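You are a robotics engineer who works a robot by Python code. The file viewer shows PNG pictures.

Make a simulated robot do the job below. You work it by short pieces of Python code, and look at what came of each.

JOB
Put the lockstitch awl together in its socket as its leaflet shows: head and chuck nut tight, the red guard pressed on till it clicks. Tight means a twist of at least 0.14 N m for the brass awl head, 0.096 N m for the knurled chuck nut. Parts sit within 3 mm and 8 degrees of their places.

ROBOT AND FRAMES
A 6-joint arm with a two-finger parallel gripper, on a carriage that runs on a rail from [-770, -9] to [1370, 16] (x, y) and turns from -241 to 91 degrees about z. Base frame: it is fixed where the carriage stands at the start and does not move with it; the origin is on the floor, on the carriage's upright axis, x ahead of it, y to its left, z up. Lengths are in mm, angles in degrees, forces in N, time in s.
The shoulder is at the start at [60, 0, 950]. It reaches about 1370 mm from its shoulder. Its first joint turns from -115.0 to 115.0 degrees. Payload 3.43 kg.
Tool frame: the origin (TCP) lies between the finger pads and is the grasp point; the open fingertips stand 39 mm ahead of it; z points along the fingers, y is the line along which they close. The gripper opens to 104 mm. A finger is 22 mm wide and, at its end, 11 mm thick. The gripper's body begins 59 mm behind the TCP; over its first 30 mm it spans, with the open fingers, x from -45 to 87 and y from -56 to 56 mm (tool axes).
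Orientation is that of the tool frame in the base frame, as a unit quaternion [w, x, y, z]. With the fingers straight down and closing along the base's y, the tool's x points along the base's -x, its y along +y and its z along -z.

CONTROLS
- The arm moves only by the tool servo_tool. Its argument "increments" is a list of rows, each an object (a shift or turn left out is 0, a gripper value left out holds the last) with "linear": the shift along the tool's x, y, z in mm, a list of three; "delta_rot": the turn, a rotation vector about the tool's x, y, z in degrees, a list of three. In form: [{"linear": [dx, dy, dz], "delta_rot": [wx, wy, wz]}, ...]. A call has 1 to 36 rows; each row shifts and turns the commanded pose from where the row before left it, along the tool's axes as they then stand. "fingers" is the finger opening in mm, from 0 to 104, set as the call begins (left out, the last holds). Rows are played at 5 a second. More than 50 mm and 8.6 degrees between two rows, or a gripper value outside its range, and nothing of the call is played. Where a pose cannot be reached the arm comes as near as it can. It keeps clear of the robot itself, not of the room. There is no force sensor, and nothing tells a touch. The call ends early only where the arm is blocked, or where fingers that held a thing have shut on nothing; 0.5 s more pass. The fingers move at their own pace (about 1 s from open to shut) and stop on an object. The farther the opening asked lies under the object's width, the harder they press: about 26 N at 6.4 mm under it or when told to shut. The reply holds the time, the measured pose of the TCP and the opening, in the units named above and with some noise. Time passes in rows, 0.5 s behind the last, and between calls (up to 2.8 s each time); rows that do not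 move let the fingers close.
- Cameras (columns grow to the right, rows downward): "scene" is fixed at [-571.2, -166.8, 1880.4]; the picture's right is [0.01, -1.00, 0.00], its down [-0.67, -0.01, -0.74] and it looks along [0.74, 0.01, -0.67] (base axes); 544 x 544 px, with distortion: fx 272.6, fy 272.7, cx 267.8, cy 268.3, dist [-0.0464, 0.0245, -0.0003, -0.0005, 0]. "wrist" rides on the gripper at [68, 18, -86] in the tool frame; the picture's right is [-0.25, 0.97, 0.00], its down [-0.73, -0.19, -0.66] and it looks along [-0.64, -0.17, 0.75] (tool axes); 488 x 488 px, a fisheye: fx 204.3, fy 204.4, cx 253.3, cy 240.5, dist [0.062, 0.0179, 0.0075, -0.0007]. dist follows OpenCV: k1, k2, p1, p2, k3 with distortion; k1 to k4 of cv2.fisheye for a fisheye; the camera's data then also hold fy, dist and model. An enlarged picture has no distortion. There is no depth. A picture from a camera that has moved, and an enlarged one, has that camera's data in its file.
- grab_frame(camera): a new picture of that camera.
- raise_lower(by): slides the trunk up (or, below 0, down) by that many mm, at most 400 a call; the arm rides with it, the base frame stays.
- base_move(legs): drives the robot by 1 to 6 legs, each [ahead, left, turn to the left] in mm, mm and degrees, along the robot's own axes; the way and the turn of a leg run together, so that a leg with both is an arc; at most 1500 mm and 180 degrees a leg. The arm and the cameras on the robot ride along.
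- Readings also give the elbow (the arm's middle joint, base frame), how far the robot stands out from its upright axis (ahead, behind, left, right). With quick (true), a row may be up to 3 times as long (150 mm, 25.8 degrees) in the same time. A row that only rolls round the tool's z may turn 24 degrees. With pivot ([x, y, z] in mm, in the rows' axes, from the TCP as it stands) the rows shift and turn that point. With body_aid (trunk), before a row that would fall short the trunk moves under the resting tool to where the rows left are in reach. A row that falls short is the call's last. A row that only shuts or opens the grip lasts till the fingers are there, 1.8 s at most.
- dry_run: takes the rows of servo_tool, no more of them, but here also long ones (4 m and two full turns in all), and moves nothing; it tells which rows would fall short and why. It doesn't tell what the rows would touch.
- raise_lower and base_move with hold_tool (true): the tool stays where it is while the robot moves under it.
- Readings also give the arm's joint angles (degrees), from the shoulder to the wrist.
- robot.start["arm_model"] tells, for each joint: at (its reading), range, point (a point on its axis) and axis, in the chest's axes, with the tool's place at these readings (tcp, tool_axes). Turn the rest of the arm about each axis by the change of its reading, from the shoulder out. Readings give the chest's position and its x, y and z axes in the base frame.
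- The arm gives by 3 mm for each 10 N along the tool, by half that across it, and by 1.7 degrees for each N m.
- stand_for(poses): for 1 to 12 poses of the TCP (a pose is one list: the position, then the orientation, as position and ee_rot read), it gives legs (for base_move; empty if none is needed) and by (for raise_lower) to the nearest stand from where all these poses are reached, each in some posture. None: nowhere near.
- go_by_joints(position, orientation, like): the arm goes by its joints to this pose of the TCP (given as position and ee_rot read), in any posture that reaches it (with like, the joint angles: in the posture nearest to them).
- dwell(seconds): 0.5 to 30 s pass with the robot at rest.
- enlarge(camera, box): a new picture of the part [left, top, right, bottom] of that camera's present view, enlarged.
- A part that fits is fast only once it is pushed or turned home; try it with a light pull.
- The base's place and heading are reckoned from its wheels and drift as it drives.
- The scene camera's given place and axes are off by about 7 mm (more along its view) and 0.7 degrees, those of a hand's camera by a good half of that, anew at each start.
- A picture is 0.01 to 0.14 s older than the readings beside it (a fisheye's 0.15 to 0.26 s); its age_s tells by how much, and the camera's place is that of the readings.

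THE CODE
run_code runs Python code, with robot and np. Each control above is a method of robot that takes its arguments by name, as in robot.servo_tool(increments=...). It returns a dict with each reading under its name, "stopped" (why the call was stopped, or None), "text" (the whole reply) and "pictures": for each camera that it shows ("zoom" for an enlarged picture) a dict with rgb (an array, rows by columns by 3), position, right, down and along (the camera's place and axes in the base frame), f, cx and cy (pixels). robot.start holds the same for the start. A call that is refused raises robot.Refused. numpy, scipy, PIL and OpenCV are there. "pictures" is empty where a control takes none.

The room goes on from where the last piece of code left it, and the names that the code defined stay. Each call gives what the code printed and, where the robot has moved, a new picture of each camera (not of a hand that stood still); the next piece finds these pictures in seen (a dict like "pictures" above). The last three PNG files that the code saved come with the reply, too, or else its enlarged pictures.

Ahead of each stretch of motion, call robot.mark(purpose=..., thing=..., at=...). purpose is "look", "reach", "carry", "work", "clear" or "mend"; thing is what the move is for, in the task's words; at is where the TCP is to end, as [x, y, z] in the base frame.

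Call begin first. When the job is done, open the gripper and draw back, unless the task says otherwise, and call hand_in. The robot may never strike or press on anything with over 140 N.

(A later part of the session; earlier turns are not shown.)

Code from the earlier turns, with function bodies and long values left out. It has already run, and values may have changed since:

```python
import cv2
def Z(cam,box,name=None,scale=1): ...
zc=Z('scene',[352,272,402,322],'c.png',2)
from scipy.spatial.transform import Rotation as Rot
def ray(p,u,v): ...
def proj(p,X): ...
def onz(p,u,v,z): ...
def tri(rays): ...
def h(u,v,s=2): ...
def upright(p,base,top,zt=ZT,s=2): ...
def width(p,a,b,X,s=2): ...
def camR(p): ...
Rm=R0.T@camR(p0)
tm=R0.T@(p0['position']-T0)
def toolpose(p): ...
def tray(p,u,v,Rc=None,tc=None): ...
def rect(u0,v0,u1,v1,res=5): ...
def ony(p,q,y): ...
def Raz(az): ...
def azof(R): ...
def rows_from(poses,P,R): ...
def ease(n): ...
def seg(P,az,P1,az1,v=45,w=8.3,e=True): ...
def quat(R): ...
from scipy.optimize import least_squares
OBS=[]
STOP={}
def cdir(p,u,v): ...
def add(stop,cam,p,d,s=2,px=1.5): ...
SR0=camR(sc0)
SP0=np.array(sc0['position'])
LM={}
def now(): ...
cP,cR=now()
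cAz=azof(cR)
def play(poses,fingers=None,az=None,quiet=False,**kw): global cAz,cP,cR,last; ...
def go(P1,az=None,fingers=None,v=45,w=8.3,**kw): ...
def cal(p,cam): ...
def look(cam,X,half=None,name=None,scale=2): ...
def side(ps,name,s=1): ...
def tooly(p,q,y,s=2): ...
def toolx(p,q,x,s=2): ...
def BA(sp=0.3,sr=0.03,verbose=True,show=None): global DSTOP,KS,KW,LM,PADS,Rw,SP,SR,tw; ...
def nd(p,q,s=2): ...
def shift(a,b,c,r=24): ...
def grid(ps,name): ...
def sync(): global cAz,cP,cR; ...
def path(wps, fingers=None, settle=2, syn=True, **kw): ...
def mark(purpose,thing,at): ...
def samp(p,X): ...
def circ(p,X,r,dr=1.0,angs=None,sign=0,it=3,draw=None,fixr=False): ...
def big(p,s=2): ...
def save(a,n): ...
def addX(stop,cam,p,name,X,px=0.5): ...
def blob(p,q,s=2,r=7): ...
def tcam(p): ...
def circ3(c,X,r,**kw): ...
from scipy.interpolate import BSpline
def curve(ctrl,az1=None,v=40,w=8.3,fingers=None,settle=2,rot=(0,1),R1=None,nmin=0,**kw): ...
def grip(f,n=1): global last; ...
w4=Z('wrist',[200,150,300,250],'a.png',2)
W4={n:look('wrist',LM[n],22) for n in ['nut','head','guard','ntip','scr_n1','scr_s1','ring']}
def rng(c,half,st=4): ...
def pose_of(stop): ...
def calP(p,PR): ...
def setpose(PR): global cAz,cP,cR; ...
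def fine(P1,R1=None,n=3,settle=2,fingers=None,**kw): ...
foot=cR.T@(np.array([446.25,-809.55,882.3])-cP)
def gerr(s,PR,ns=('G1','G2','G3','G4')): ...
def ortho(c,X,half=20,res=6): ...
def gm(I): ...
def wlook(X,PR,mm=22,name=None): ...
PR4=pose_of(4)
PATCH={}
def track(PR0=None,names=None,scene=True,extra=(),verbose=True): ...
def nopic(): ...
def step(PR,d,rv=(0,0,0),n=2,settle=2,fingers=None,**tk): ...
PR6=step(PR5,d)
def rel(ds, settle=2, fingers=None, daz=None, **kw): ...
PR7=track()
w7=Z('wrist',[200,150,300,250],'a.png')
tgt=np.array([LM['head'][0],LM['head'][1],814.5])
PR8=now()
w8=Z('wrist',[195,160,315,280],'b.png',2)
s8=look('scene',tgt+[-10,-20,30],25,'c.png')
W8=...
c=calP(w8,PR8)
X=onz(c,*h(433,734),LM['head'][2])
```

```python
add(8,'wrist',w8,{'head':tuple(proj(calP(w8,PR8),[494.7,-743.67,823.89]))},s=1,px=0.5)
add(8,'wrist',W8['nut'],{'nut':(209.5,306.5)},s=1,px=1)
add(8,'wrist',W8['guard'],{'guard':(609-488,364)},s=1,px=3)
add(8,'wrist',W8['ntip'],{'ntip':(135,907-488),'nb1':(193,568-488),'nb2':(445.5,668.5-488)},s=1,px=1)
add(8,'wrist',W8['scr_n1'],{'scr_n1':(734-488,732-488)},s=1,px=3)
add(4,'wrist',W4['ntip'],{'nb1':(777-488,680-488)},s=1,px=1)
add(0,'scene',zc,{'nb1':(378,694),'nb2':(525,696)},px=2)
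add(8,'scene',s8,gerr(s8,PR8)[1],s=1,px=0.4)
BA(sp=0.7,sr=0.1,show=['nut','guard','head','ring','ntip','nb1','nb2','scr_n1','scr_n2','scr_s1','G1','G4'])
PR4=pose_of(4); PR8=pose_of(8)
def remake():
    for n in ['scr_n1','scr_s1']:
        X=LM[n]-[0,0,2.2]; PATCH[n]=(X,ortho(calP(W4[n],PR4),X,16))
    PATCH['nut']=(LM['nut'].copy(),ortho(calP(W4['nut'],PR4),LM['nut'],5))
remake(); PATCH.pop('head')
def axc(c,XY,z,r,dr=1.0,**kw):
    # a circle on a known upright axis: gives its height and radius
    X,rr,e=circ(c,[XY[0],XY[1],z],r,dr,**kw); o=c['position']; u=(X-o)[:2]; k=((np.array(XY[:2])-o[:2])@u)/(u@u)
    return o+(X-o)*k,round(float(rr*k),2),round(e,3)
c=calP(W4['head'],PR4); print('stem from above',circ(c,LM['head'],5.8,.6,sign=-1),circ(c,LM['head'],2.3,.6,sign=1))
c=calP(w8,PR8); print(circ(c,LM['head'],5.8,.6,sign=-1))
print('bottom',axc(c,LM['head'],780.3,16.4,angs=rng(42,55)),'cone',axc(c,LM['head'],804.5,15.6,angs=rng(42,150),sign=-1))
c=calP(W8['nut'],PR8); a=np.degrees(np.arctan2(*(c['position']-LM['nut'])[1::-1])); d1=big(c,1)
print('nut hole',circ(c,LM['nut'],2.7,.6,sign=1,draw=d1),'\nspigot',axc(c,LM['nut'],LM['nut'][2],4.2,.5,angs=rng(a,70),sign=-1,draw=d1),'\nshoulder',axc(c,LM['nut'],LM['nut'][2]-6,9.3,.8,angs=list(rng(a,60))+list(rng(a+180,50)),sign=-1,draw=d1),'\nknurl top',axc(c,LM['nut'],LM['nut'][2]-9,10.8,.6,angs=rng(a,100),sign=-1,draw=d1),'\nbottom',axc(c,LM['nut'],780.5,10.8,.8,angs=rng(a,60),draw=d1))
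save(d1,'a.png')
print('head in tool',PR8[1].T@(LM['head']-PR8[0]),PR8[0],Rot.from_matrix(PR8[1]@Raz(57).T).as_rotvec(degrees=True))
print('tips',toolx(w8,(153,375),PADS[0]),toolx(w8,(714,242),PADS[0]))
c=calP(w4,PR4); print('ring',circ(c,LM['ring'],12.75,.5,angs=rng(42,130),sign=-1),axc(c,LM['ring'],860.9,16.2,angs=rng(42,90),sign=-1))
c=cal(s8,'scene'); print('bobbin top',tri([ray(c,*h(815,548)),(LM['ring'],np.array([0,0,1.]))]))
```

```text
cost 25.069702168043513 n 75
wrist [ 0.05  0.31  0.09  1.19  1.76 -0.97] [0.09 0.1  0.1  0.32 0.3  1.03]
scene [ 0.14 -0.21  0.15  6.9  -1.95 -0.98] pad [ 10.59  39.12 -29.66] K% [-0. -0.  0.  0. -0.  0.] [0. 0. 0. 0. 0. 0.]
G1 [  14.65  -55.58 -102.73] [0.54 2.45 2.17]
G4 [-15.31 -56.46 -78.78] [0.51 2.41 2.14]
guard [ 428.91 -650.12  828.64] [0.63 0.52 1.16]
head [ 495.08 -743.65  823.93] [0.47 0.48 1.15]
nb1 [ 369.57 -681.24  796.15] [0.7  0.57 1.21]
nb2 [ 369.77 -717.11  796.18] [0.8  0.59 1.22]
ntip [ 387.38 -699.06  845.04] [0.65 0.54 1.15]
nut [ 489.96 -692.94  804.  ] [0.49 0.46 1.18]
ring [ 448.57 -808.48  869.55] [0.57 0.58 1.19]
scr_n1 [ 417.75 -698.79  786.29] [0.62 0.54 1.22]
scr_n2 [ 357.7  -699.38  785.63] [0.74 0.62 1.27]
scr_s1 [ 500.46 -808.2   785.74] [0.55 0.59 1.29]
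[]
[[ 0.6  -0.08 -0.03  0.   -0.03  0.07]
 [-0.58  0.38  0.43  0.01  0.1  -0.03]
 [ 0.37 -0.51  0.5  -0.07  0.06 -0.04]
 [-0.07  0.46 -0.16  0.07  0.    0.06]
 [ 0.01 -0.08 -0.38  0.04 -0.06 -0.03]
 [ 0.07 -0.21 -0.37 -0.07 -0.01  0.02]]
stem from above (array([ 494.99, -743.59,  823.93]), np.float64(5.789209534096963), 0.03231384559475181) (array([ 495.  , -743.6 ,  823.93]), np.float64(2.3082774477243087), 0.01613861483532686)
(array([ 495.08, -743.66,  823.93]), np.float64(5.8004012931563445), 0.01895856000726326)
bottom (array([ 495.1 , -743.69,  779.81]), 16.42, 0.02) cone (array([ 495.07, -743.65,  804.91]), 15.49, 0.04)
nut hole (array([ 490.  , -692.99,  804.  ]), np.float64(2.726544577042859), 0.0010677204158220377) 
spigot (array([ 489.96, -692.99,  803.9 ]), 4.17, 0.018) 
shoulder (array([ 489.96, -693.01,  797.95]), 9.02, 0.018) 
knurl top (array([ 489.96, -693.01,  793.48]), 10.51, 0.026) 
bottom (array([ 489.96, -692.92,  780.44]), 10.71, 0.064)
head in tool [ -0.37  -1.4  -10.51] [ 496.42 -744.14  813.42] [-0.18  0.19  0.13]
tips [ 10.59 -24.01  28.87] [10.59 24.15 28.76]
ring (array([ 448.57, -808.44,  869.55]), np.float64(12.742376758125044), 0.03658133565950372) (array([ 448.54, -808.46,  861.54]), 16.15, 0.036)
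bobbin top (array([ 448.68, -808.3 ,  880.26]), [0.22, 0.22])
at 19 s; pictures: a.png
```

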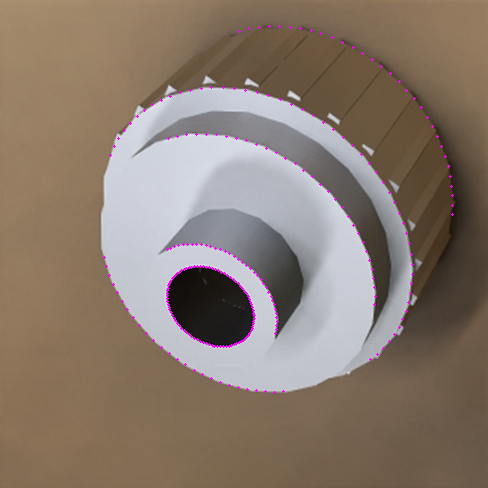

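```python
def spl(ctrl,n):
    C=np.array(ctrl,float); k=min(2,len(C)-1)
    kn=np.concatenate([[0]*k,np.linspace(0,1,len(C)-k+1),[1]*k])
    X=BSpline(kn,C,k)(np.linspace(0,1,600)); S=np.concatenate([[0],np.cumsum(np.linalg.norm(np.diff(X,axis=0),axis=1))])
    return [np.array([np.interp(s*S[-1],S,X[:,i]) for i in range(3)]) for s in ease(n)]
RING=LM['ring'].copy()
setpose(PR8); mark('reach','brass awl head',cP+cR@[-.3,-1.3,0])
rel([cR@[-.3,-1.3,0]],settle=2,fingers=28.5)
P0=cP.copy(); tgt=np.array([RING[0],RING[1],918.5]); mark('carry','brass awl head',tgt)
ps=[(P0+[0,0,z],Raz(57)) for z in (5,18,34)]
n=24; ps+=[(p,Raz(57+180*s)) for p,s in zip(spl([P0+[0,0,34],[P0[0],P0[1],935],[tgt[0],tgt[1],940],tgt],n),ease(n))]
r=play(ps+[ps[-1]]*2,None,237)
PR9=now()
w9=Z('wrist',[190,135,320,265],'a.png',2); s9=look('scene',tgt+[0,0,20],25,'b.png')
```

```text
t 19.8 stop None cmd [ 495.16 -743.69  813.42] cam-cmd [ 0.39 -0.03 -0.7 ] read-cmd [ 0.44 -0.81  0.28] rot err [ 0.1  -0.03 -0.09] open 32.8 j [11.0, 47.4, 0.0, 98.6, -0.2, 34.1, 66.0] chest [-0.2, 0.2, 949.7]
t 25.8 stop None cmd [ 448.57 -808.48  918.5 ] cam-cmd [-1.35 -0.71  1.1 ] read-cmd [-1.17 -0.82  0.9 ] rot err [ 0.12 -0.11 -0.03] open 32.8 j [16.0, 43.1, 0.0, 91.2, 0.2, 45.7, -119.2] chest [-0.2, 0.3, 949.7]
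at 26 s; pictures: scene, wrist, a.png, b.png
```

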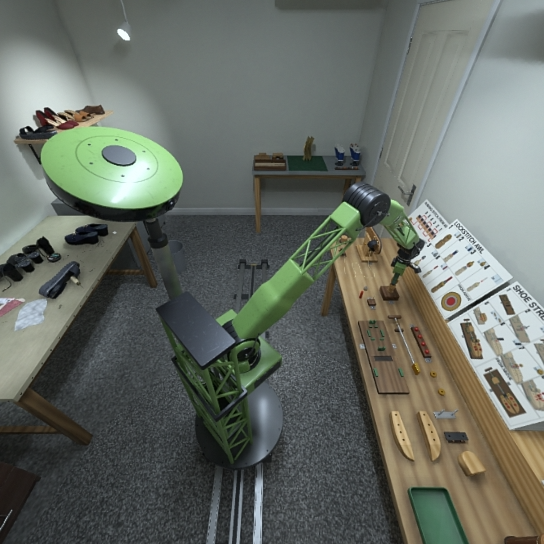

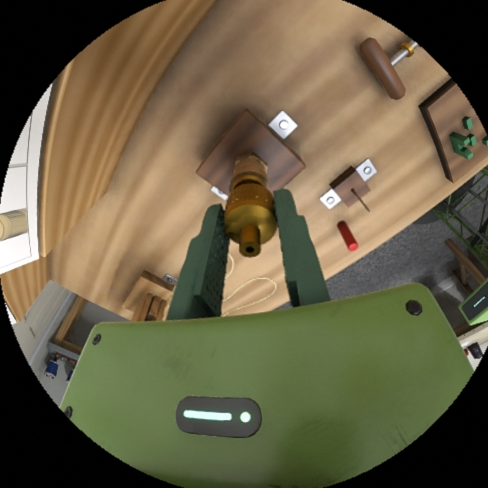

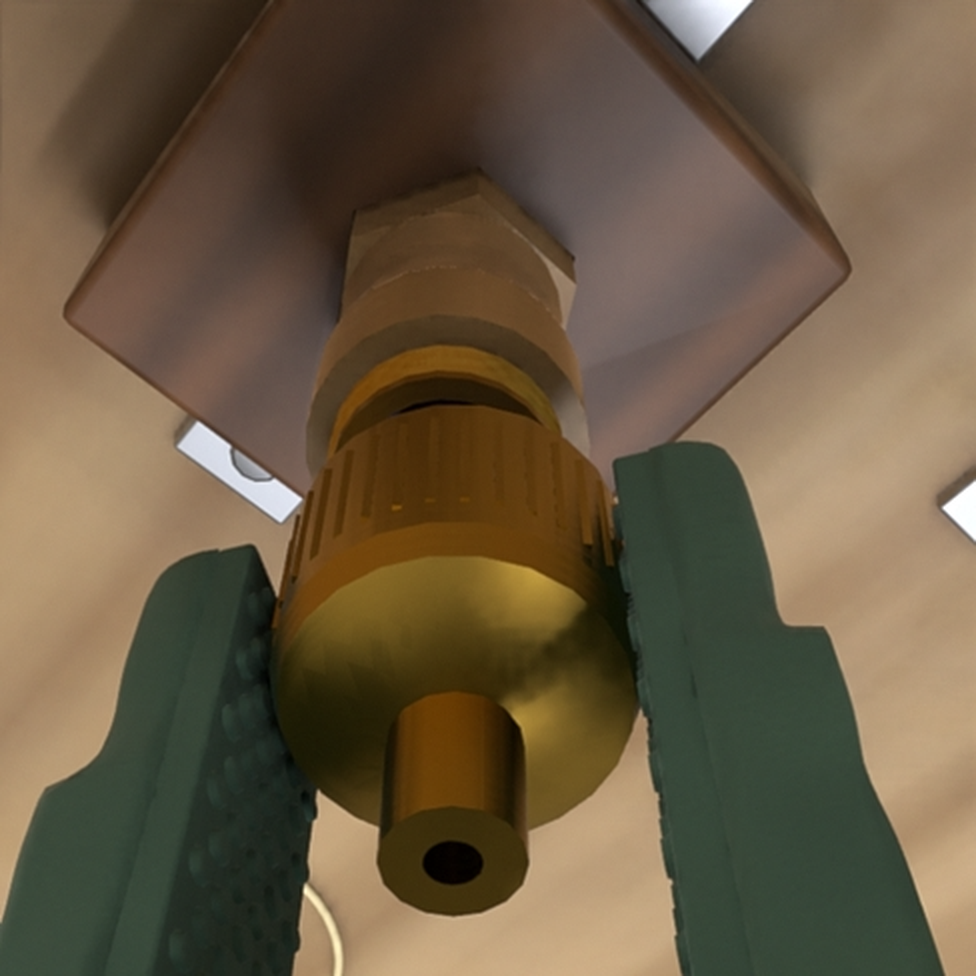

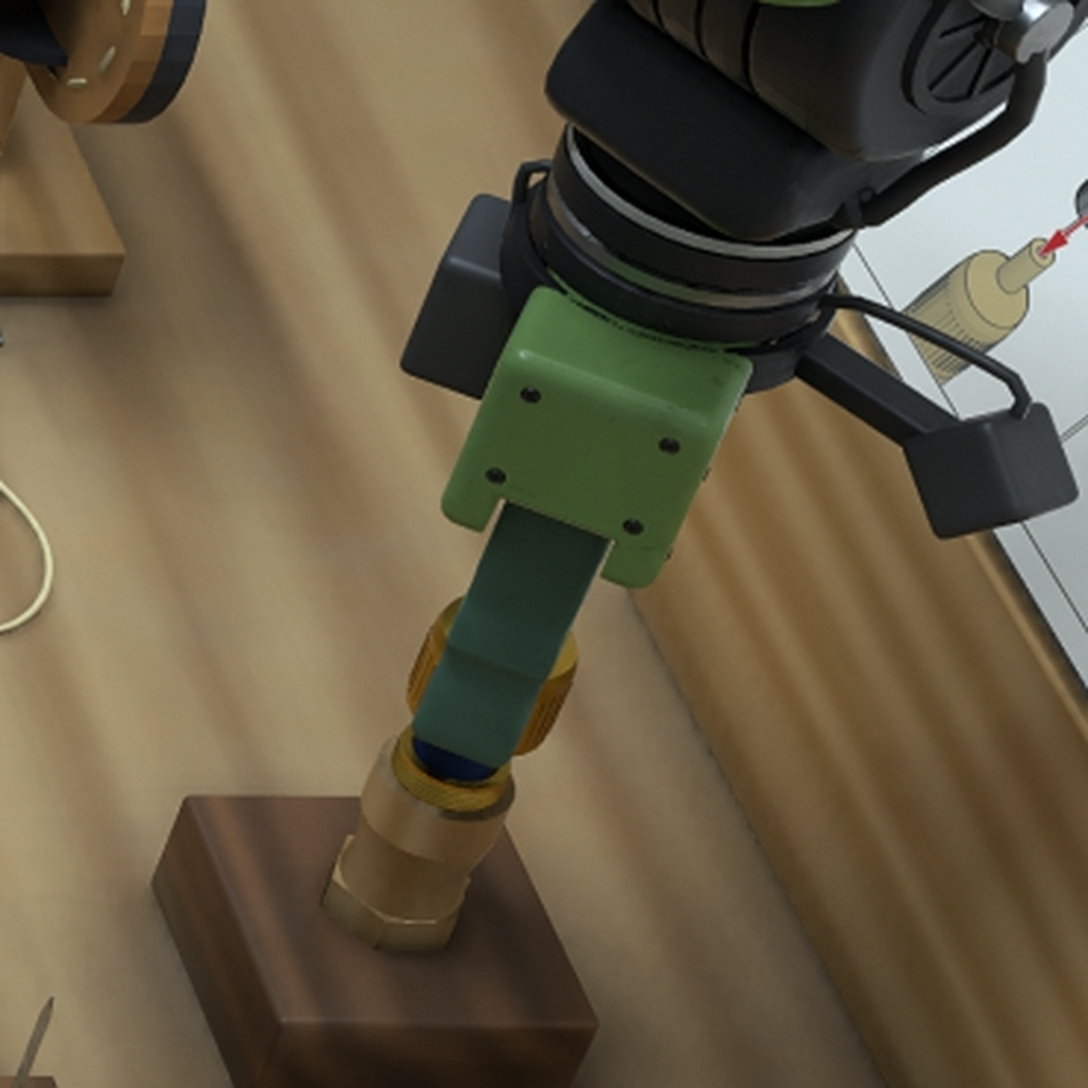

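```python
Xs2=onz(cal(zc,'scene'),*h(857,645),785.7)
W9={n:look('wrist',X,hf) for n,X,hf in [('scr_s2',Xs2,22),('guard',LM['guard'],22),('ntip',LM['ntip']-[0,0,40],32),('scr_n2',LM['scr_n2'],22)]}
grid([W9[n] for n in W9],'a.png')
```

```text
at 26 s; pictures: a.png
```

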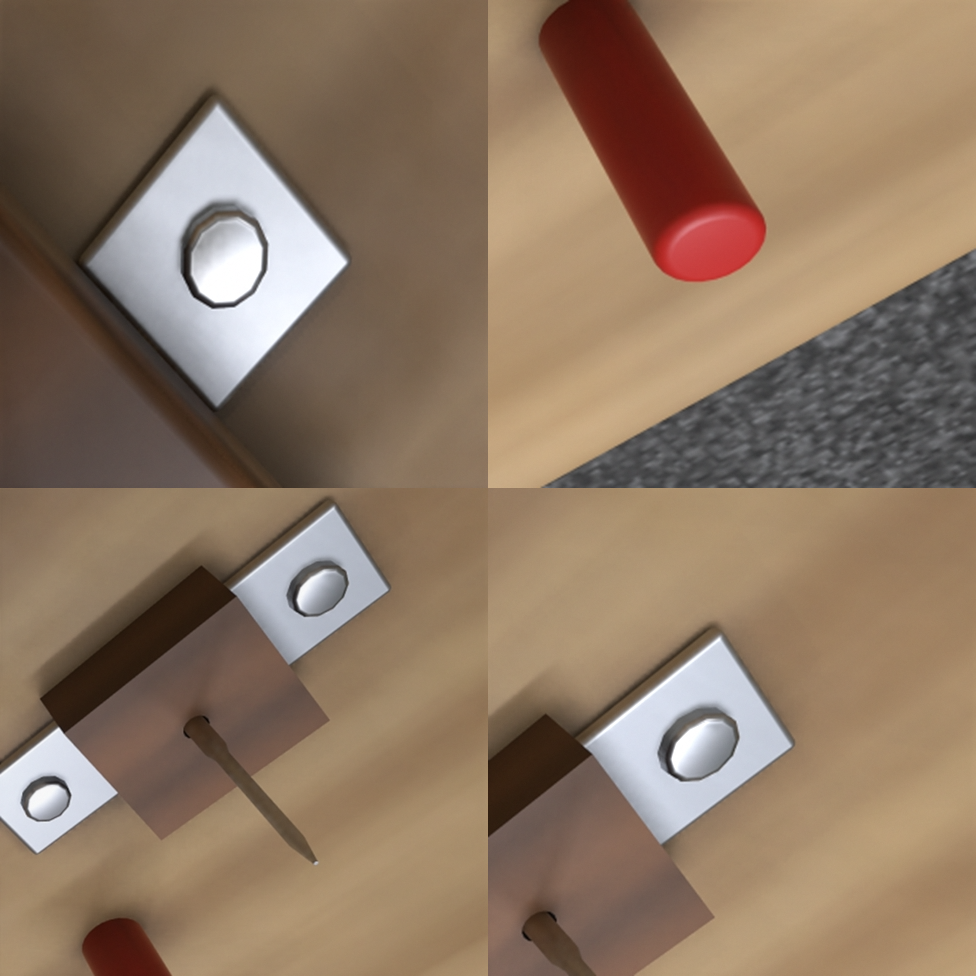

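```python
def flip(R): return np.array([1,1,1.]) if R[:,1]@[0.84,-0.54,0]>0 else np.array([-1,-1,1.])
def BA(sp=0.55,sr=0.08,show=()):
    global Rw,tw,SR,SP,LM,PADS,DSTOP
    names=sorted({o[2] for o in OBS if o[2][0] not in 'TB'}); names=[n for n in names if sum(o[2]==n for o in OBS)>1]; stops=sorted(STOP)
    for n in names:
        if n not in LM: LM[n]=tri([(SP,SR@c) if cam=='scene' else (STOP[st][0]+STOP[st][1]@tw,STOP[st][1]@Rw@c) for st,cam,nn,c,sg in OBS if nn==n])[0]
    use=[o for o in OBS if o[2] in names or o[2][0] in 'TB']; N0=15
    def unpack(x):
        D=x[N0+3*len(names):].reshape(-1,6); Ms=Rot.from_rotvec(D[:,3:],degrees=True).as_matrix()
        return (Rot.from_rotvec(x[0:3],degrees=True).as_matrix()@Rm,tm+x[3:6],Rot.from_rotvec(x[6:9],degrees=True).as_matrix()@SR0,SP0+x[9:12],x[12:15],
          {n:x[N0+3*i:N0+3+3*i] for i,n in enumerate(names)},{s:(STOP[s][0]+D[i,:3],Ms[i]@STOP[s][1]) for i,s in enumerate(stops)},D)
    def f(x):
        Rw,tw,SR,SP,pad,L,S,D=unpack(x); res=[]
        for st,cam,n,c,sg in use:
            P,R=S[st]
            if n[0] in 'TB': X=P+R@np.array([pad[0]*(1 if n[1]=='+' else -1),52.8*(1 if n[2]=='+' else -1),pad[1] if n[0]=='T' else pad[2]])
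            elif n[0]=='G': X=P+R@(flip(R)*L[n])
            else: X=L[n]
            v=SR.T@(X-SP) if cam=='scene' else Rw.T@(R.T@(X-P)-tw)
            res.append((v/np.linalg.norm(v)-c)/sg)
        W=np.array([[1.5]*3+[0.15]*3 if s in(0,1) else [sp]*3+[sr]*3 for s in stops])
        return np.concatenate(res+[x[0:3]/0.3,x[3:6]/3,x[6:9]/0.6,x[9:12]/7,(pad-[11,39,-29])/[1,1,5],(D/W).ravel(),[(L['G1'][0]+L['G2'][0]+L['G3'][0]+L['G4'][0])/0.3]])
    x0=np.concatenate([np.zeros(12),[11,39,-29]]+[LM[n] for n in names]+[np.zeros(6*len(stops))])
    s=least_squares(f,x0,method='lm'); Rw,tw,SR,SP,PADS,L,S,D=unpack(s.x); LM.update(L); DSTOP=dict(zip(stops,D))
    sd=np.sqrt(np.diag(np.linalg.inv(s.jac.T@s.jac)))
    print('cost',2*s.cost,'n',len(use),'wrist',s.x[:6],sd[:6],'scene',s.x[6:12],'pad',PADS)
    for n in show: print(n,LM[n])
    e=np.linalg.norm(s.fun[:3*len(use)].reshape(-1,3),axis=1); print([(o[0],o[1],o[2],round(float(x),1)) for o,x in zip(use,e) if x>2],D[-1])
def gerr(s,PR,ns=('G1','G2','G3','G4')):
    c=cal(s,'scene'); E=[]; g={}
    for n in ns:
        X=PR[0]+PR[1]@(flip(PR[1])*LM[n]); q=blob(s,proj(c,X),s=1); g[n]=q; o,d=ray(c,*q); E.append(o+d*((X-o)@d)-X)
    return np.array(E),g
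add(9,'wrist',W9['scr_s2'],{'scr_s2':(227,261)},s=1,px=1.5)
add(9,'wrist',W9['guard'],{'guard':(711-488,247)},s=1,px=3)
add(9,'wrist',W9['ntip'],{'ntip':(316,862.5-488),'scr_n1':(47,802-488),'nb1':(329.5,720.5-488),'nb2':(236,595-488)},s=1,px=1)
add(9,'wrist',W9['scr_n2'],{'scr_n2':(705-488,750-488)},s=1,px=1.5)
add(9,'scene',s9,gerr(s9,PR9)[1],s=1,px=0.4)
c=cal(w9,'wrist'); d1=big(c)
X,rr,e=circ(c,[RING[0],RING[1],861.5],16.15,1.0,angs=rng(222,85),draw=d1,fixr=True); print(X,rr,e); addX(9,'wrist',w9,'sh',X,0.5)
X,rr,e=circ(cal(w4,'wrist'),[RING[0],RING[1],861.9],16.15,1.0,angs=rng(42,85),sign=-1,fixr=True); print(X,rr,e); addX(4,'wrist',w4,'sh',X,0.5)
BA(show=['ring','sh','nut','ntip','guard','G1','G4','nb1','nb2','scr_s2'])
PR9=pose_of(9); PR4=pose_of(4); print(PR9[0],Rot.from_matrix(PR9[1]@Raz(237).T).as_rotvec(degrees=True))
c=tcam(w9); Xt,e=circ3(c,onz(c,*h(452,862),10.5),5.8,dr=.5,angs=rng(195,100),draw=d1); print('stem top',Xt,e,circ(c,Xt,2.31,.5,sign=1))
print('bottom',circ(c,Xt-[0,0,44.1],16.42,.8,angs=rng(15,50),draw=d1,fixr=True),'cone',circ(c,Xt-[0,0,19.0],15.49,.6,angs=rng(15,150),draw=d1))
save(d1,'a.png')
```

```text
[ 449.35 -809.62  861.5 ] 16.15 0.03936230054788936
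[ 448.45 -808.42  861.9 ] 16.15 0.04322198028644486
cost 42.360770643076215 n 89 wrist [ 0.03  0.26 -0.    1.53  1.7  -1.16] [0.05 0.07 0.09 0.24 0.2  1.01] scene [ 0.12 -0.21  0.26  6.6  -4.22 -1.45] pad [ 10.65  39.14 -29.75]
ring [ 448.86 -808.7   870.1 ]
sh [ 448.8  -808.72  862.  ]
nut [ 490.07 -693.18  804.41]
ntip [ 387.64 -699.45  845.5 ]
guard [ 429.13 -650.49  829.06]
G1 [  14.99  -54.62 -102.21]
G4 [-14.98 -55.39 -78.24]
nb1 [ 369.72 -681.67  796.61]
nb2 [ 369.97 -717.62  796.55]
scr_s2 [ 396.88 -809.14  786.5 ]
[] [-0.14  1.18 -0.18 -0.05  0.03  0.02]
[ 447.08 -808.01  919.43] [ 0.06 -0.08 -0.01]
stem top [-0.26  0.2  10.55] 0.03231285308815668 (array([-0.31,  0.22, 10.55]), np.float64(2.3088674564007627), 0.01769389975265634)
bottom (array([ -0.03,   0.09, -33.55]), np.float64(16.42), 0.049439836612044985) cone (array([-0.16,  0.14, -8.45]), np.float64(15.483896475662593), 0.04986471320066066)
at 26 s; pictures: a.png
```

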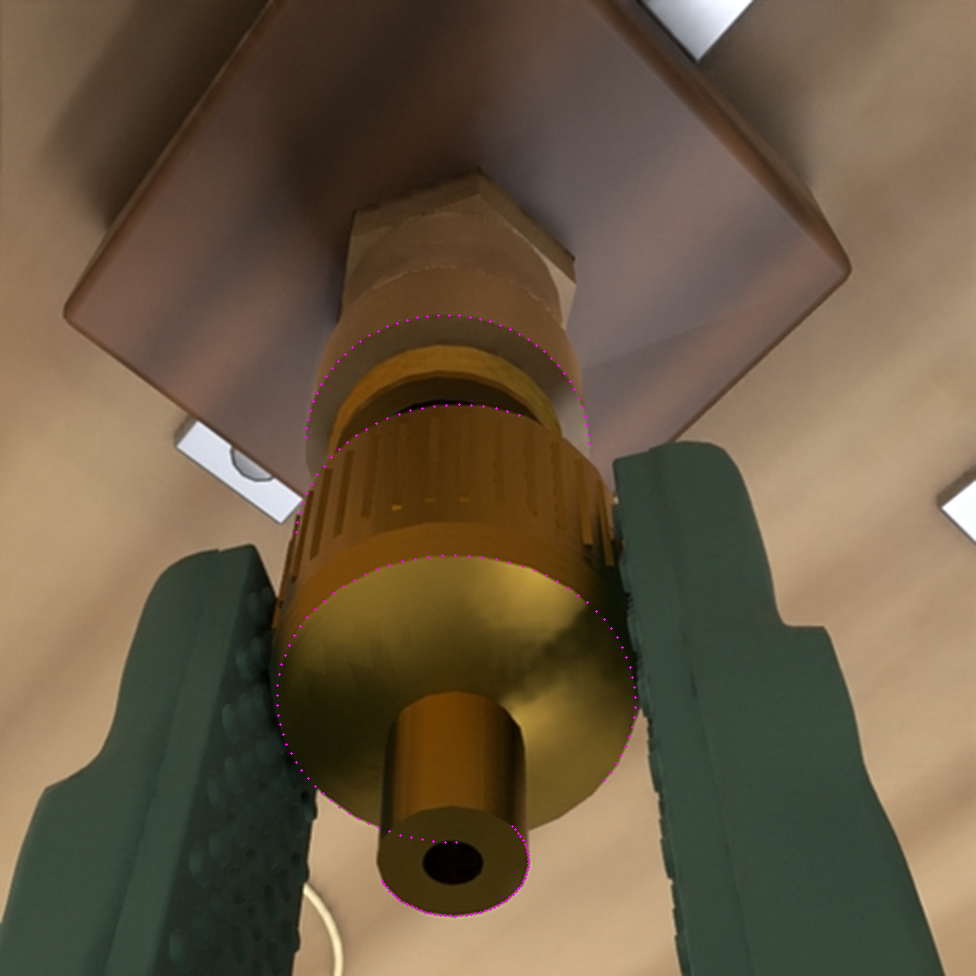

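```python
RING=np.array([448.83,-808.71,870.1]); SH=np.array([448.8,-808.72,862.0]); ZT=780.5
PATCH={}
for n in ['scr_n1','scr_s1']:
    X=LM[n]-[0,0,2.2]; PATCH['A'+n]=(X,ortho(calP(W4[n],PR4),X,16))
X=LM['nb1'].copy(); PATCH['Anb1']=(X,ortho(calP(W4['ntip'],PR4),X,6))
for n in ['scr_s2','scr_n2']:
    X=LM[n]-[0,0,2.2]; PATCH['B'+n]=(X,ortho(calP(W9[n],PR9),X,16))
X=LM['scr_n1']-[0,0,1]; PATCH['Bscr_n1']=(X,ortho(calP(W9['ntip'],PR9),X,7))
def track(PR0=None,scene=True,shoulder=False,verbose=True,names=None):
    PR0=PR0 or now(); obs=[]; az=azof(PR0[1]); side='A' if flip(PR0[1])[0]>0 else 'B'
    for n in (names or [n for n in PATCH if n[0]==side]):
        X,T=PATCH[n]; hf=T.shape[0]//12
        try: p=wlook(X,PR0,hf+4)
        except robot.Refused: p=None
        if p is None: continue
        c=calP(p,PR0); I=ortho(c,X,hf+4)
        m=cv2.matchTemplate(gm(I),gm(T),cv2.TM_CCOEFF_NORMED); j,i=np.unravel_index(m.argmax(),m.shape)
        if min(i,j)==0 or max(i,j)==m.shape[0]-1 or m.max()<0.6: print('lost',n,m.max()); continue
        di=0.5*(m[j,i-1]-m[j,i+1])/(m[j,i-1]-2*m[j,i]+m[j,i+1]); dj=0.5*(m[j-1,i]-m[j+1,i])/(m[j-1,i]-2*m[j,i]+m[j+1,i])
        Xa=X+[(i+di)/6-4,(j+dj)/6-4,0]; v=camR(c).T@(Xa-c['position']); obs.append((n,X,v/np.linalg.norm(v),m.max()))
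    gs=[]
    if scene and abs(PR0[1][:,1]@[0.84,-0.54,0])>0.5:
        fl=flip(PR0[1]); s=look('scene',PR0[0]+PR0[1]@(fl*[0,-56,-90]),17); E,g=gerr(s,PR0); gs=[(fl*LM[n],)+ray(cal(s,'scene'),*q) for n,q in g.items()]
    def mk(x): return PR0[0]+x[:3],Rot.from_rotvec(x[3:],degrees=True).as_matrix()@PR0[1]
    def f(x):
        P,R=mk(x); res=[x[:3]/0.7,x[3:]/0.1]
        for n,X,c,q in obs:
            v=Rw.T@(R.T@(X-P)-tw); res.append((v-c*np.linalg.norm(v))/0.08)
        for G,o,d in gs: res.append(np.cross(P+R@G-o,d)/0.15)
        return np.concatenate(res)
    s=least_squares(f,np.zeros(6)); P,R=mk(s.x)
    if verbose: print('track',P,'tilt',Rot.from_matrix(R@Raz(az).T).as_rotvec(degrees=True)[:2],'az',round(azof(R),2),'d',s.x,'cost',round(2*s.cost,1),[(o[0],round(float(o[3]),2)) for o in obs])
    return P,R
Q=track()
foot=np.array([0,-0.1,33.55])
setpose(Q); mark('carry','brass awl head',[448.8,-808.7,906])
rel([[.6,-.45,-2],[1.2,-.85,-6],[1.2,-.85,-11],[1.2,-.85,-13.5]])
Q=track(); print('foot',Q[0]+Q[1]@foot-RING)
w=Z('wrist',[200,140,300,240],'a.png')
```

```text
track [ 447.11 -808.03  919.33] tilt [ 0.06 -0.06] az -123.01 d [-0.11  1.16 -0.27 -0.06  0.05  0.02] cost 3.8 [('Bscr_s2', 0.98), ('Bscr_n2', 0.99), ('Bscr_n1', 0.98)]
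t 27.0 stop None cmd [ 448.31 -808.88  905.83] cam-cmd [ 0.48 -0.69  0.35] read-cmd [ 0.39 -1.62 -0.43] rot err [-0.03  0.   -0.07] open 32.8 j [16.0, 43.9, 0.0, 91.4, 0.2, 44.7, -119.1] chest [-0.2, 0.2, 949.7]
track [ 448.54 -809.13  906.27] tilt [-0.01  0.02] az -123.0 d [-0.26  0.44  0.09 -0.04  0.08  0.08] cost 4.8 [('Bscr_s2', 0.98), ('Bscr_n2', 0.95), ('Bscr_n1', 0.97)]
foot [-0.22 -0.48  2.62]
at 27 s; pictures: scene, wrist, a.png
```

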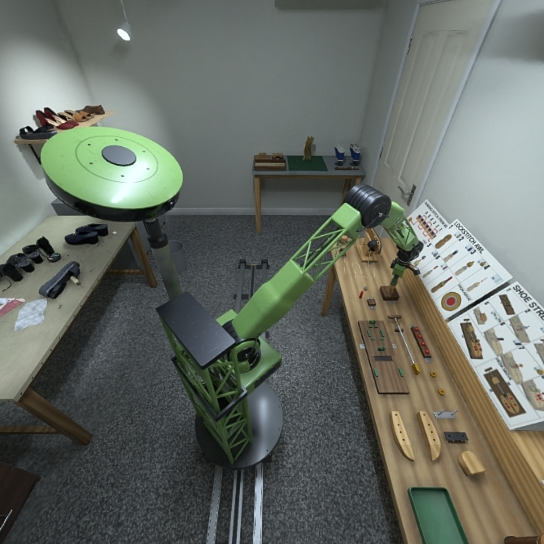

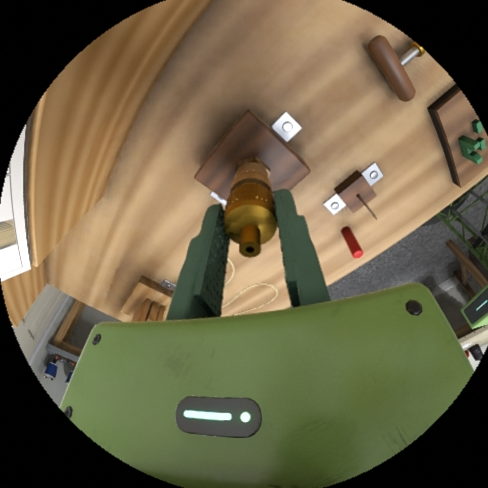

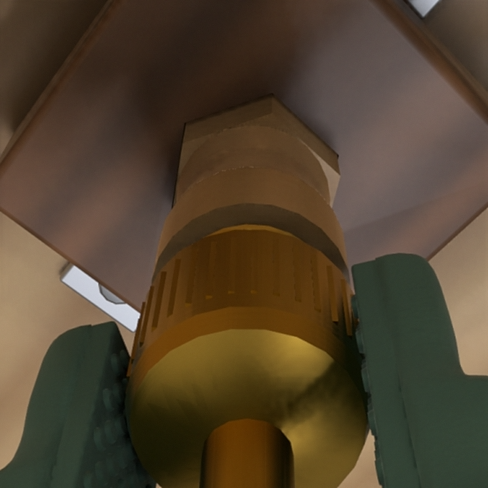

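```python
def headin(name=None):
    w=Z('wrist',[190,140,320,270],name); c=tcam(w)
    Xt,e=circ3(c,HT,2.31,dr=.8,sign=1); X2,r2,e2=circ(c,Xt-[0,0,19.0],15.49,.8,angs=rng(15,150))
    print('stem top in hand',Xt,round(e,3),'cone',X2,round(r2,2)); return w
HT=np.array([-0.3,0.2,10.55])
setpose(Q); mark('carry','brass awl head',cP+[.2,.4,-7.6])
rel([[.2,.4,-1.2],[.2,.4,-3],[.2,.4,-4.8],[.2,.4,-6.4],[.2,.4,-7.6]])
Q=track(); print('foot',Q[0]+Q[1]@foot-RING,'give',Q[0]-cP)
w=headin('a.png')
```

```text
t 28.5 stop None cmd [ 448.74 -808.73  898.67] cam-cmd [-0.58 -1.2   3.01] read-cmd [0.06 0.03 2.13] rot err [-0.02 -0.35 -0.15] open 33.3 j [16.0, 44.1, 0.0, 91.7, 0.4, 44.0, -119.2] chest [-0.3, 0.5, 949.7]
track [ 447.96 -808.42  902.1 ] tilt [-0.06 -0.22] az -123.01 d [-0.2   1.51  0.42 -0.02  0.11  0.14] cost 11.0 [('Bscr_s2', 0.98), ('Bscr_n2', 0.95), ('Bscr_n1', 0.97)]
foot [-0.65  0.21 -1.55] give [-0.77  0.31  3.43]
stem top in hand [ 0.54 -0.19 11.21] 0.02 cone [ 0.37 -0.04 -7.79] 15.46
at 29 s; pictures: scene, wrist, a.png
```

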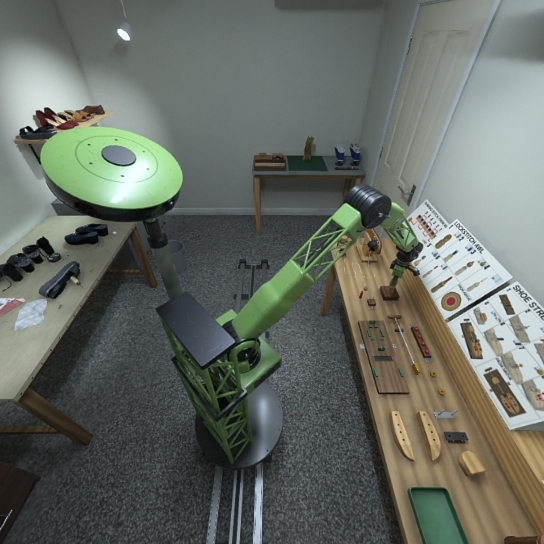

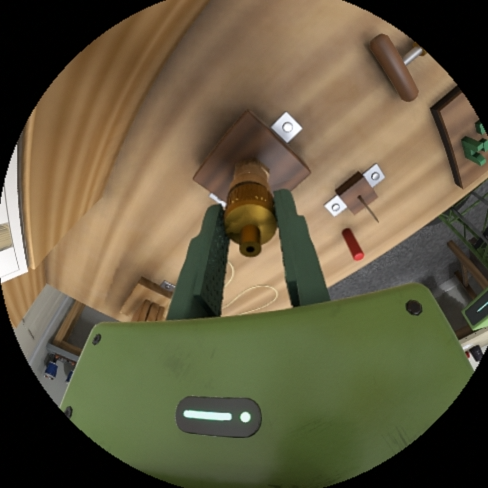

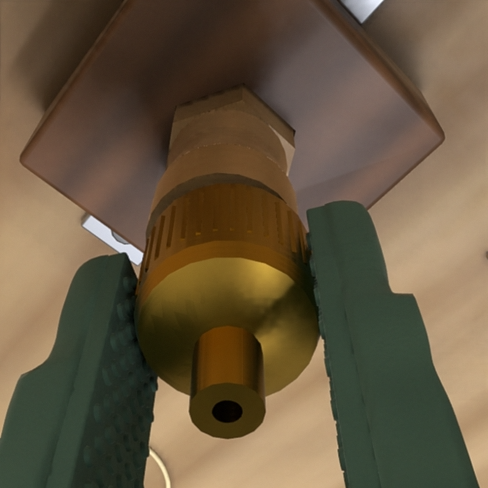

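```python
w=Z('wrist',[212,145,292,225]); c=calP(w,Q); d1=np.clip(big(c)*1.8,0,255).astype(np.uint8)
print('shoulder',circ(c,SH,16.15,.8,angs=rng(222,60),draw=d1,fixr=True)[0]-SH)
print('head bottom',circ(c,[448.1,-808.6,869.2],16.42,.7,angs=rng(222,50),draw=d1,fixr=True)[0]-SH)
save(d1,'a.png')
s=look('scene',RING,17,'b.png',1)
```

```text
shoulder [ 0.99 -0.14  0.  ]
head bottom [-0.7   0.23  7.2 ]
at 29 s; pictures: a.png, b.png
```

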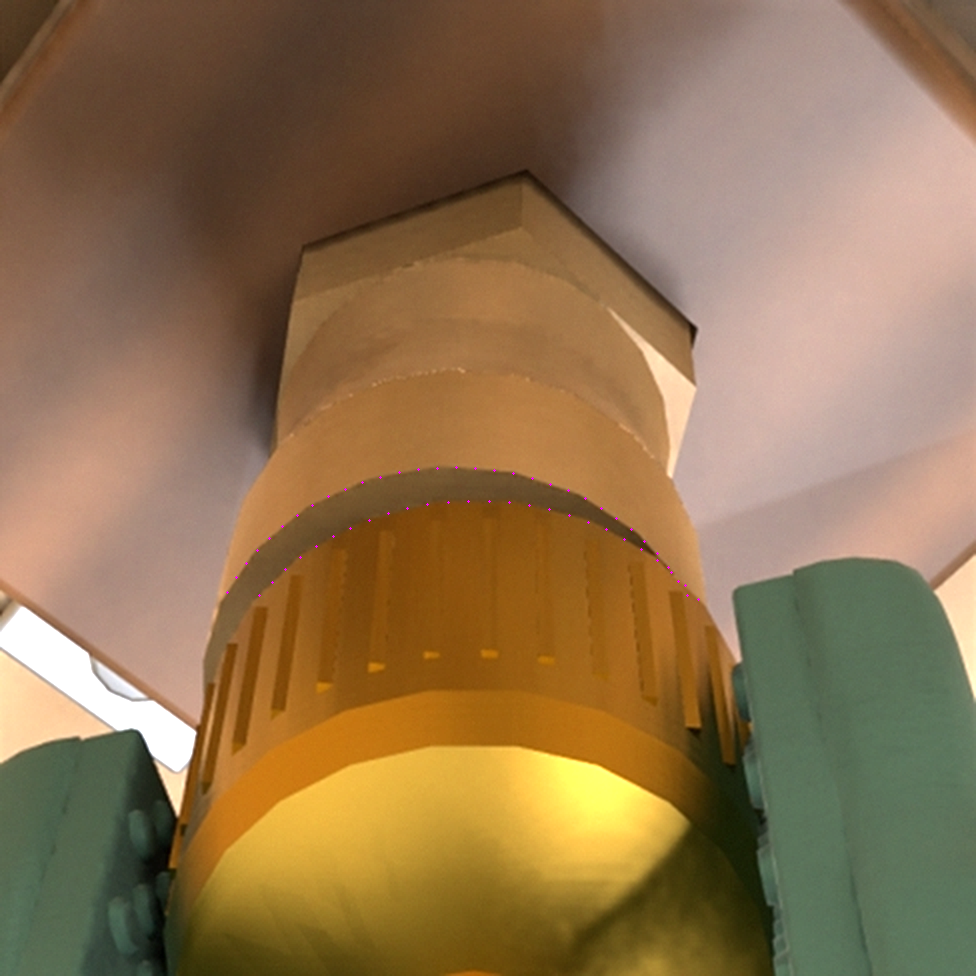

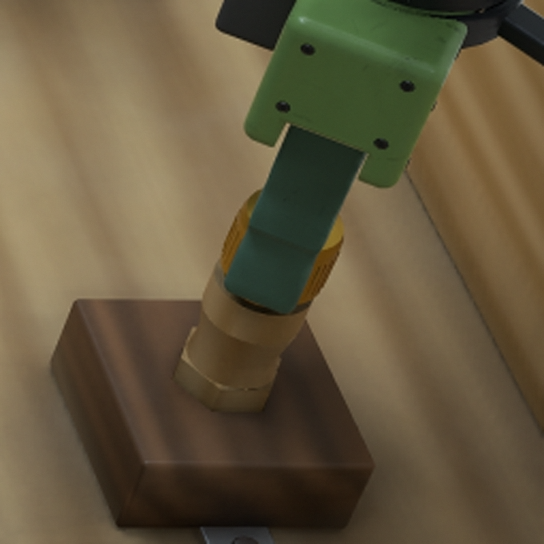

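```python
def seat(Q,zb,name=None,side=222):
    w=Z('wrist',[212,145,292,225]); c=calP(w,Q); d1=np.clip(big(c,1)*1.6,0,255).astype(np.uint8)
    best=min([circ(c,SH+[a,b,0],16.15,.7,angs=rng(side,55),fixr=True) for a in(-1,0,1) for b in(-1,0,1)],key=lambda t:t[2]+0.01*np.linalg.norm(t[0]-SH))
    print('shoulder',circ(c,best[0],16.15,.4,angs=rng(side,55),draw=d1,fixr=True)[0]-SH,round(best[2],3))
    print('head bottom',circ(c,Q[0]+Q[1]@[0,0,zb],16.42,.7,angs=rng(side,50),draw=d1,fixr=True)[0]-SH)
    if name: save(d1,name)
mark('carry','brass awl head',cP+[1.6,-.2,2.5])
rel([[.2,0,2.5],[1.0,-.1,3],[1.6,-.2,3],[1.6,-.2,2.2]])
Q=track(); print('foot',Q[0]+Q[1]@foot-RING,'give',Q[0]-cP)
HT=np.array([0.4,-0.1,11.2]); w=headin(); seat(Q,32.9,'a.png')
```

```text
t 29.9 stop None cmd [ 450.34 -808.93  900.87] cam-cmd [1.39 0.38 0.31] read-cmd [-0.24 -0.27 -0.67] rot err [ 0.2  -0.16 -0.1 ] open 33.3 j [15.9, 44.2, 0.0, 91.6, 0.1, 44.3, -119.0] chest [-0.2, 0.2, 949.6]
track [ 449.65 -808.25  900.92] tilt [ 0.04 -0.  ] az -122.99 d [-2.08  0.3  -0.26 -0.14  0.14  0.11] cost 15.6 [('Bscr_s2', 0.98), ('Bscr_n2', 0.93), ('Bscr_n1', 0.96)]
foot [ 0.9   0.43 -2.73] give [-0.69  0.68  0.05]
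stem top in hand [ 0.68 -0.23 11.35] 0.02 cone [ 0.45 -0.08 -7.65] 15.47
shoulder [-0.29  0.06  0.  ] 0.029
head bottom [0.87 0.44 6.02]
at 30 s; pictures: scene, wrist, a.png
```

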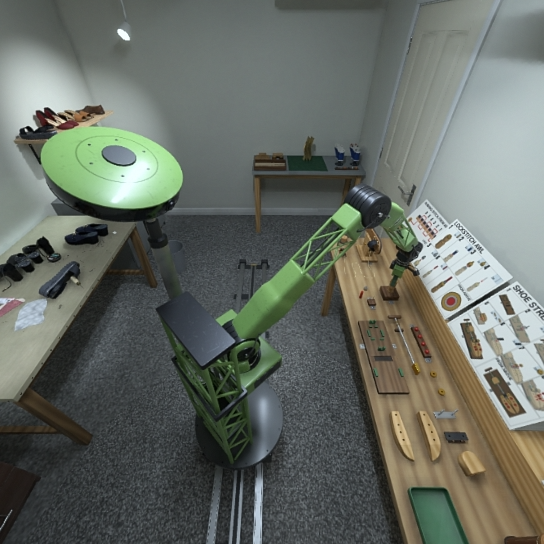

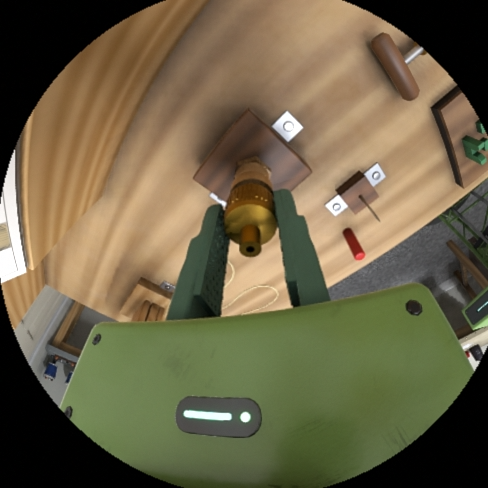

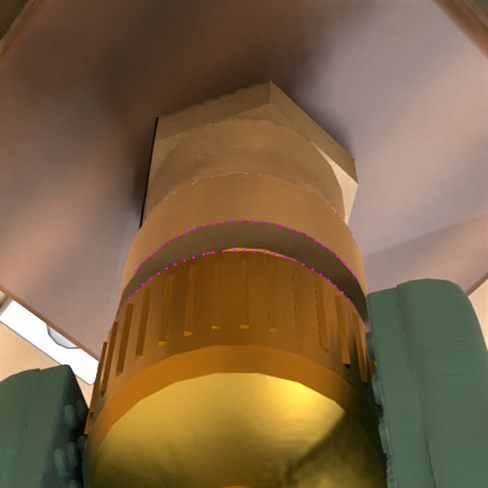

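```python
mark('carry','brass awl head',cP+[-.7,-.3,-3])
rel([[-.4,-.2,-.7],[-.7,-.3,-1.8],[-.7,-.3,-3]])
Q=track(); print('give',Q[0]-cP)
w=headin(); seat(Q,32.8,'a.png')
```

```text
t 31.0 stop None cmd [ 449.64 -809.23  897.87] cam-cmd [ 1.47 -0.75  2.27] read-cmd [-0.64 -0.47  0.53] rot err [ 0.13 -0.06 -0.13] open 32.7 j [15.9, 44.4, 0.0, 91.5, 0.1, 44.2, -119.0] chest [-0.2, 0.3, 949.7]
track [ 449.18 -809.07  899.13] tilt [0.02 0.06] az -123.02 d [-1.92  0.91 -1.01 -0.1   0.11  0.1 ] cost 16.5 [('Bscr_s2', 0.97), ('Bscr_n2', 0.92), ('Bscr_n1', 0.95)]
give [-0.46  0.16  1.26]
stem top in hand [ 0.24  0.02 10.98] 0.019 cone [ 0.2   0.04 -8.02] 15.45
shoulder [ 0.29 -0.43  0.  ] 0.019
head bottom [ 0.26 -0.45  4.33]
at 31 s; pictures: scene, wrist, a.png
```

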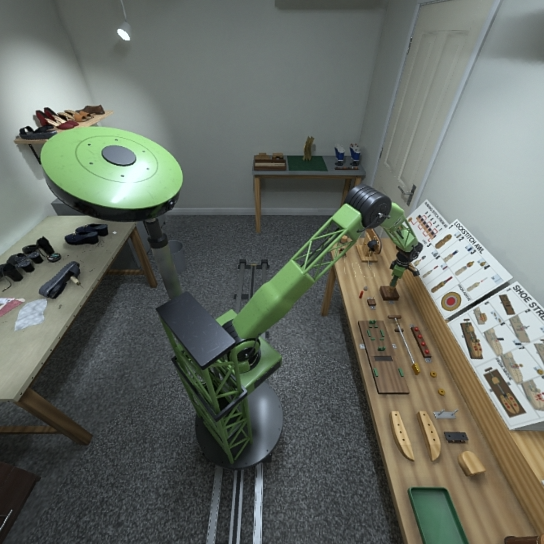

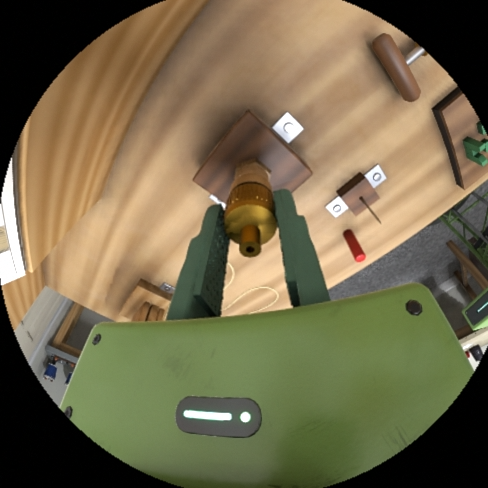

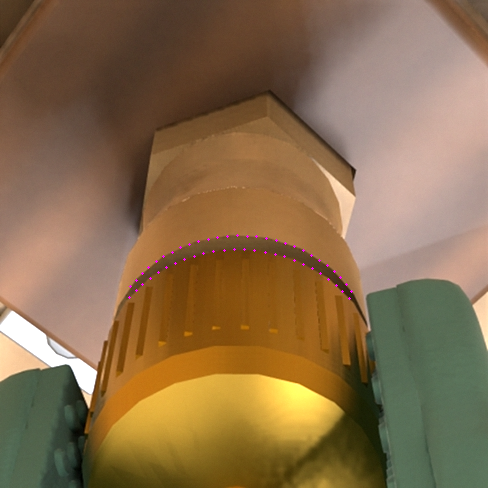

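```python
def roll(total,feed=0,w=20,fingers=None,settle=2,pre=()):
    # total>0: clockwise seen from above; feed>0: down
    global cP,cR,cAz,last
    n=int(np.ceil(abs(total)/w+(1.8 if abs(total)/w>=3.2 else 0))); ds=np.diff(np.concatenate([[0],ease(n)]))
    kw={} if fingers is None else {'fingers':fingers}; tail=[{'linear':[0,0,0]}]*settle; pre=list(pre)
    try:
        r=robot.servo_tool(increments=pre+[{'linear':[0,0,float(feed*d)],'delta_rot':[0,0,float(total*d)]} for d in ds]+tail,**kw)
    except robot.Refused as e:
        print('refused:',e)
        rows=[{'delta_rot':[0,0,float(total*d)]} for d in ds]; rows[0]['linear']=[0,0,feed/2]; rows[-1]['linear']=[0,0,feed/2]
        r=robot.servo_tool(increments=pre+rows+tail,**kw)
    for q in pre: cP=cP+cR@np.array(q['linear'])
    last=r; cP=cP+cR@[0,0,feed]; cR=cR@Rot.from_euler('z',total,degrees=True).as_matrix(); cAz-=total
    print('t',r['time'],r['stopped'],'cmd',cP,round(cAz,2),'az now',round(azof(now()[1]),2),'open',r['opening'],'j',r['joint angles']); return r
mark('work','brass awl head',cP+[0,0,-1.6])
roll(180,1.6)
Q=track(); print('give',Q[0]-cP)
w=headin('b.png'); seat(Q,32.8,'a.png',42)
```

```text
t 33.9 None cmd [ 449.64 -809.23  896.27] 57.0 az now 57.11 open 32.7 j [15.9, 44.4, 0.0, 91.6, 0.1, 43.9, 60.8]
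track [ 448.93 -809.03  898.21] tilt [-0.11 -0.05] az 57.22 d [-0.96  1.59 -0.1  -0.    0.04  0.1 ] cost 11.6 [('Ascr_n1', 0.97), ('Ascr_s1', 0.98), ('Anb1', 0.92)]
give [-0.71  0.2   1.94]
stem top in hand [-0.32  0.15 10.54] 0.016 cone [-0.22  0.15 -8.46] 15.52
shoulder [ 0.29 -0.21  0.  ] 0.043
head bottom [ 0.27 -0.22  3.41]
at 34 s; pictures: scene, wrist, b.png, a.png
```

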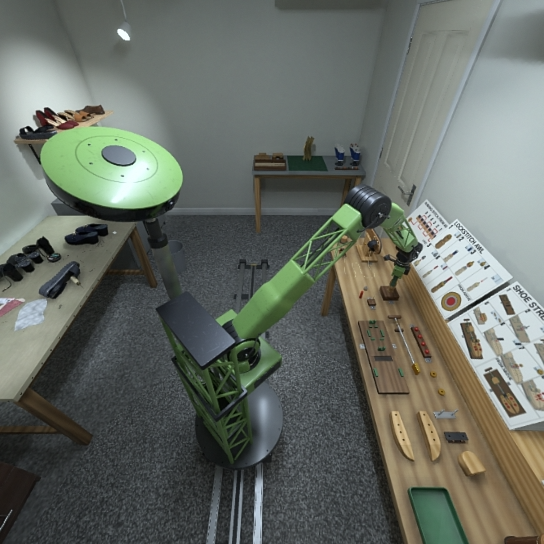

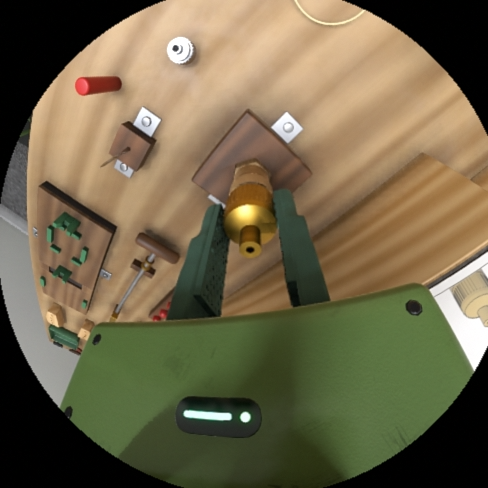

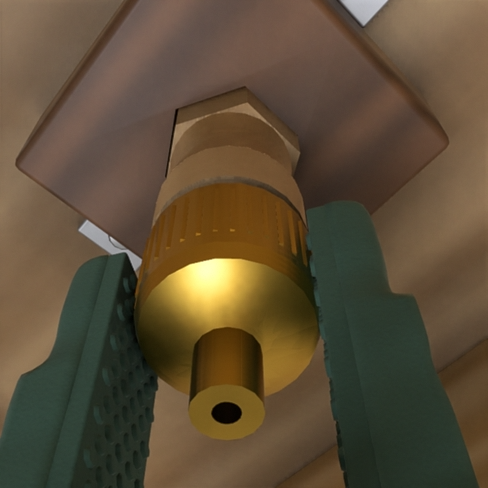

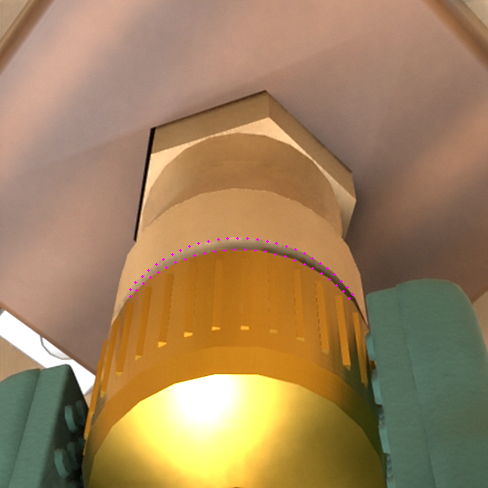

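```python
mark('work','brass awl head',cP+[0,0,-2])
roll(105,0.2,settle=0)
grip(41)
roll(-330,-1.0,w=23.5,settle=1)
print(track(names=['Bscr_s2','Ascr_s1'],scene=False)[0]); HT=np.array([0,0,11.0]); w=headin('b.png')
```

```text
t 35.8 None cmd [ 449.64 -809.23  896.07] -48.0 az now -48.08 open 32.7 j [15.9, 44.4, 0.0, 91.7, 0.1, 43.8, 166.0]
t 36.4 open 41.3 None [ 450.82 -808.95  895.86]
t 40.9 None cmd [ 449.64 -809.23  897.07] 282.0 az now -77.94 open 41.3 j [15.9, 44.4, 0.0, 91.7, 0.3, 43.9, -164.3]
lost Bscr_s2 0.57602507
lost Ascr_s1 0.41381228
track [ 450.25 -809.2   898.06] tilt [ 0.12 -0.13] az -77.94 d [0. 0. 0. 0. 0. 0.] cost 0.0 []
[ 450.25 -809.2   898.06]
stem top in hand [-0.28 -0.88 11.29] 0.016 cone [-0.11 -0.96 -7.71] 15.5
at 41 s; pictures: scene, wrist, b.png
```

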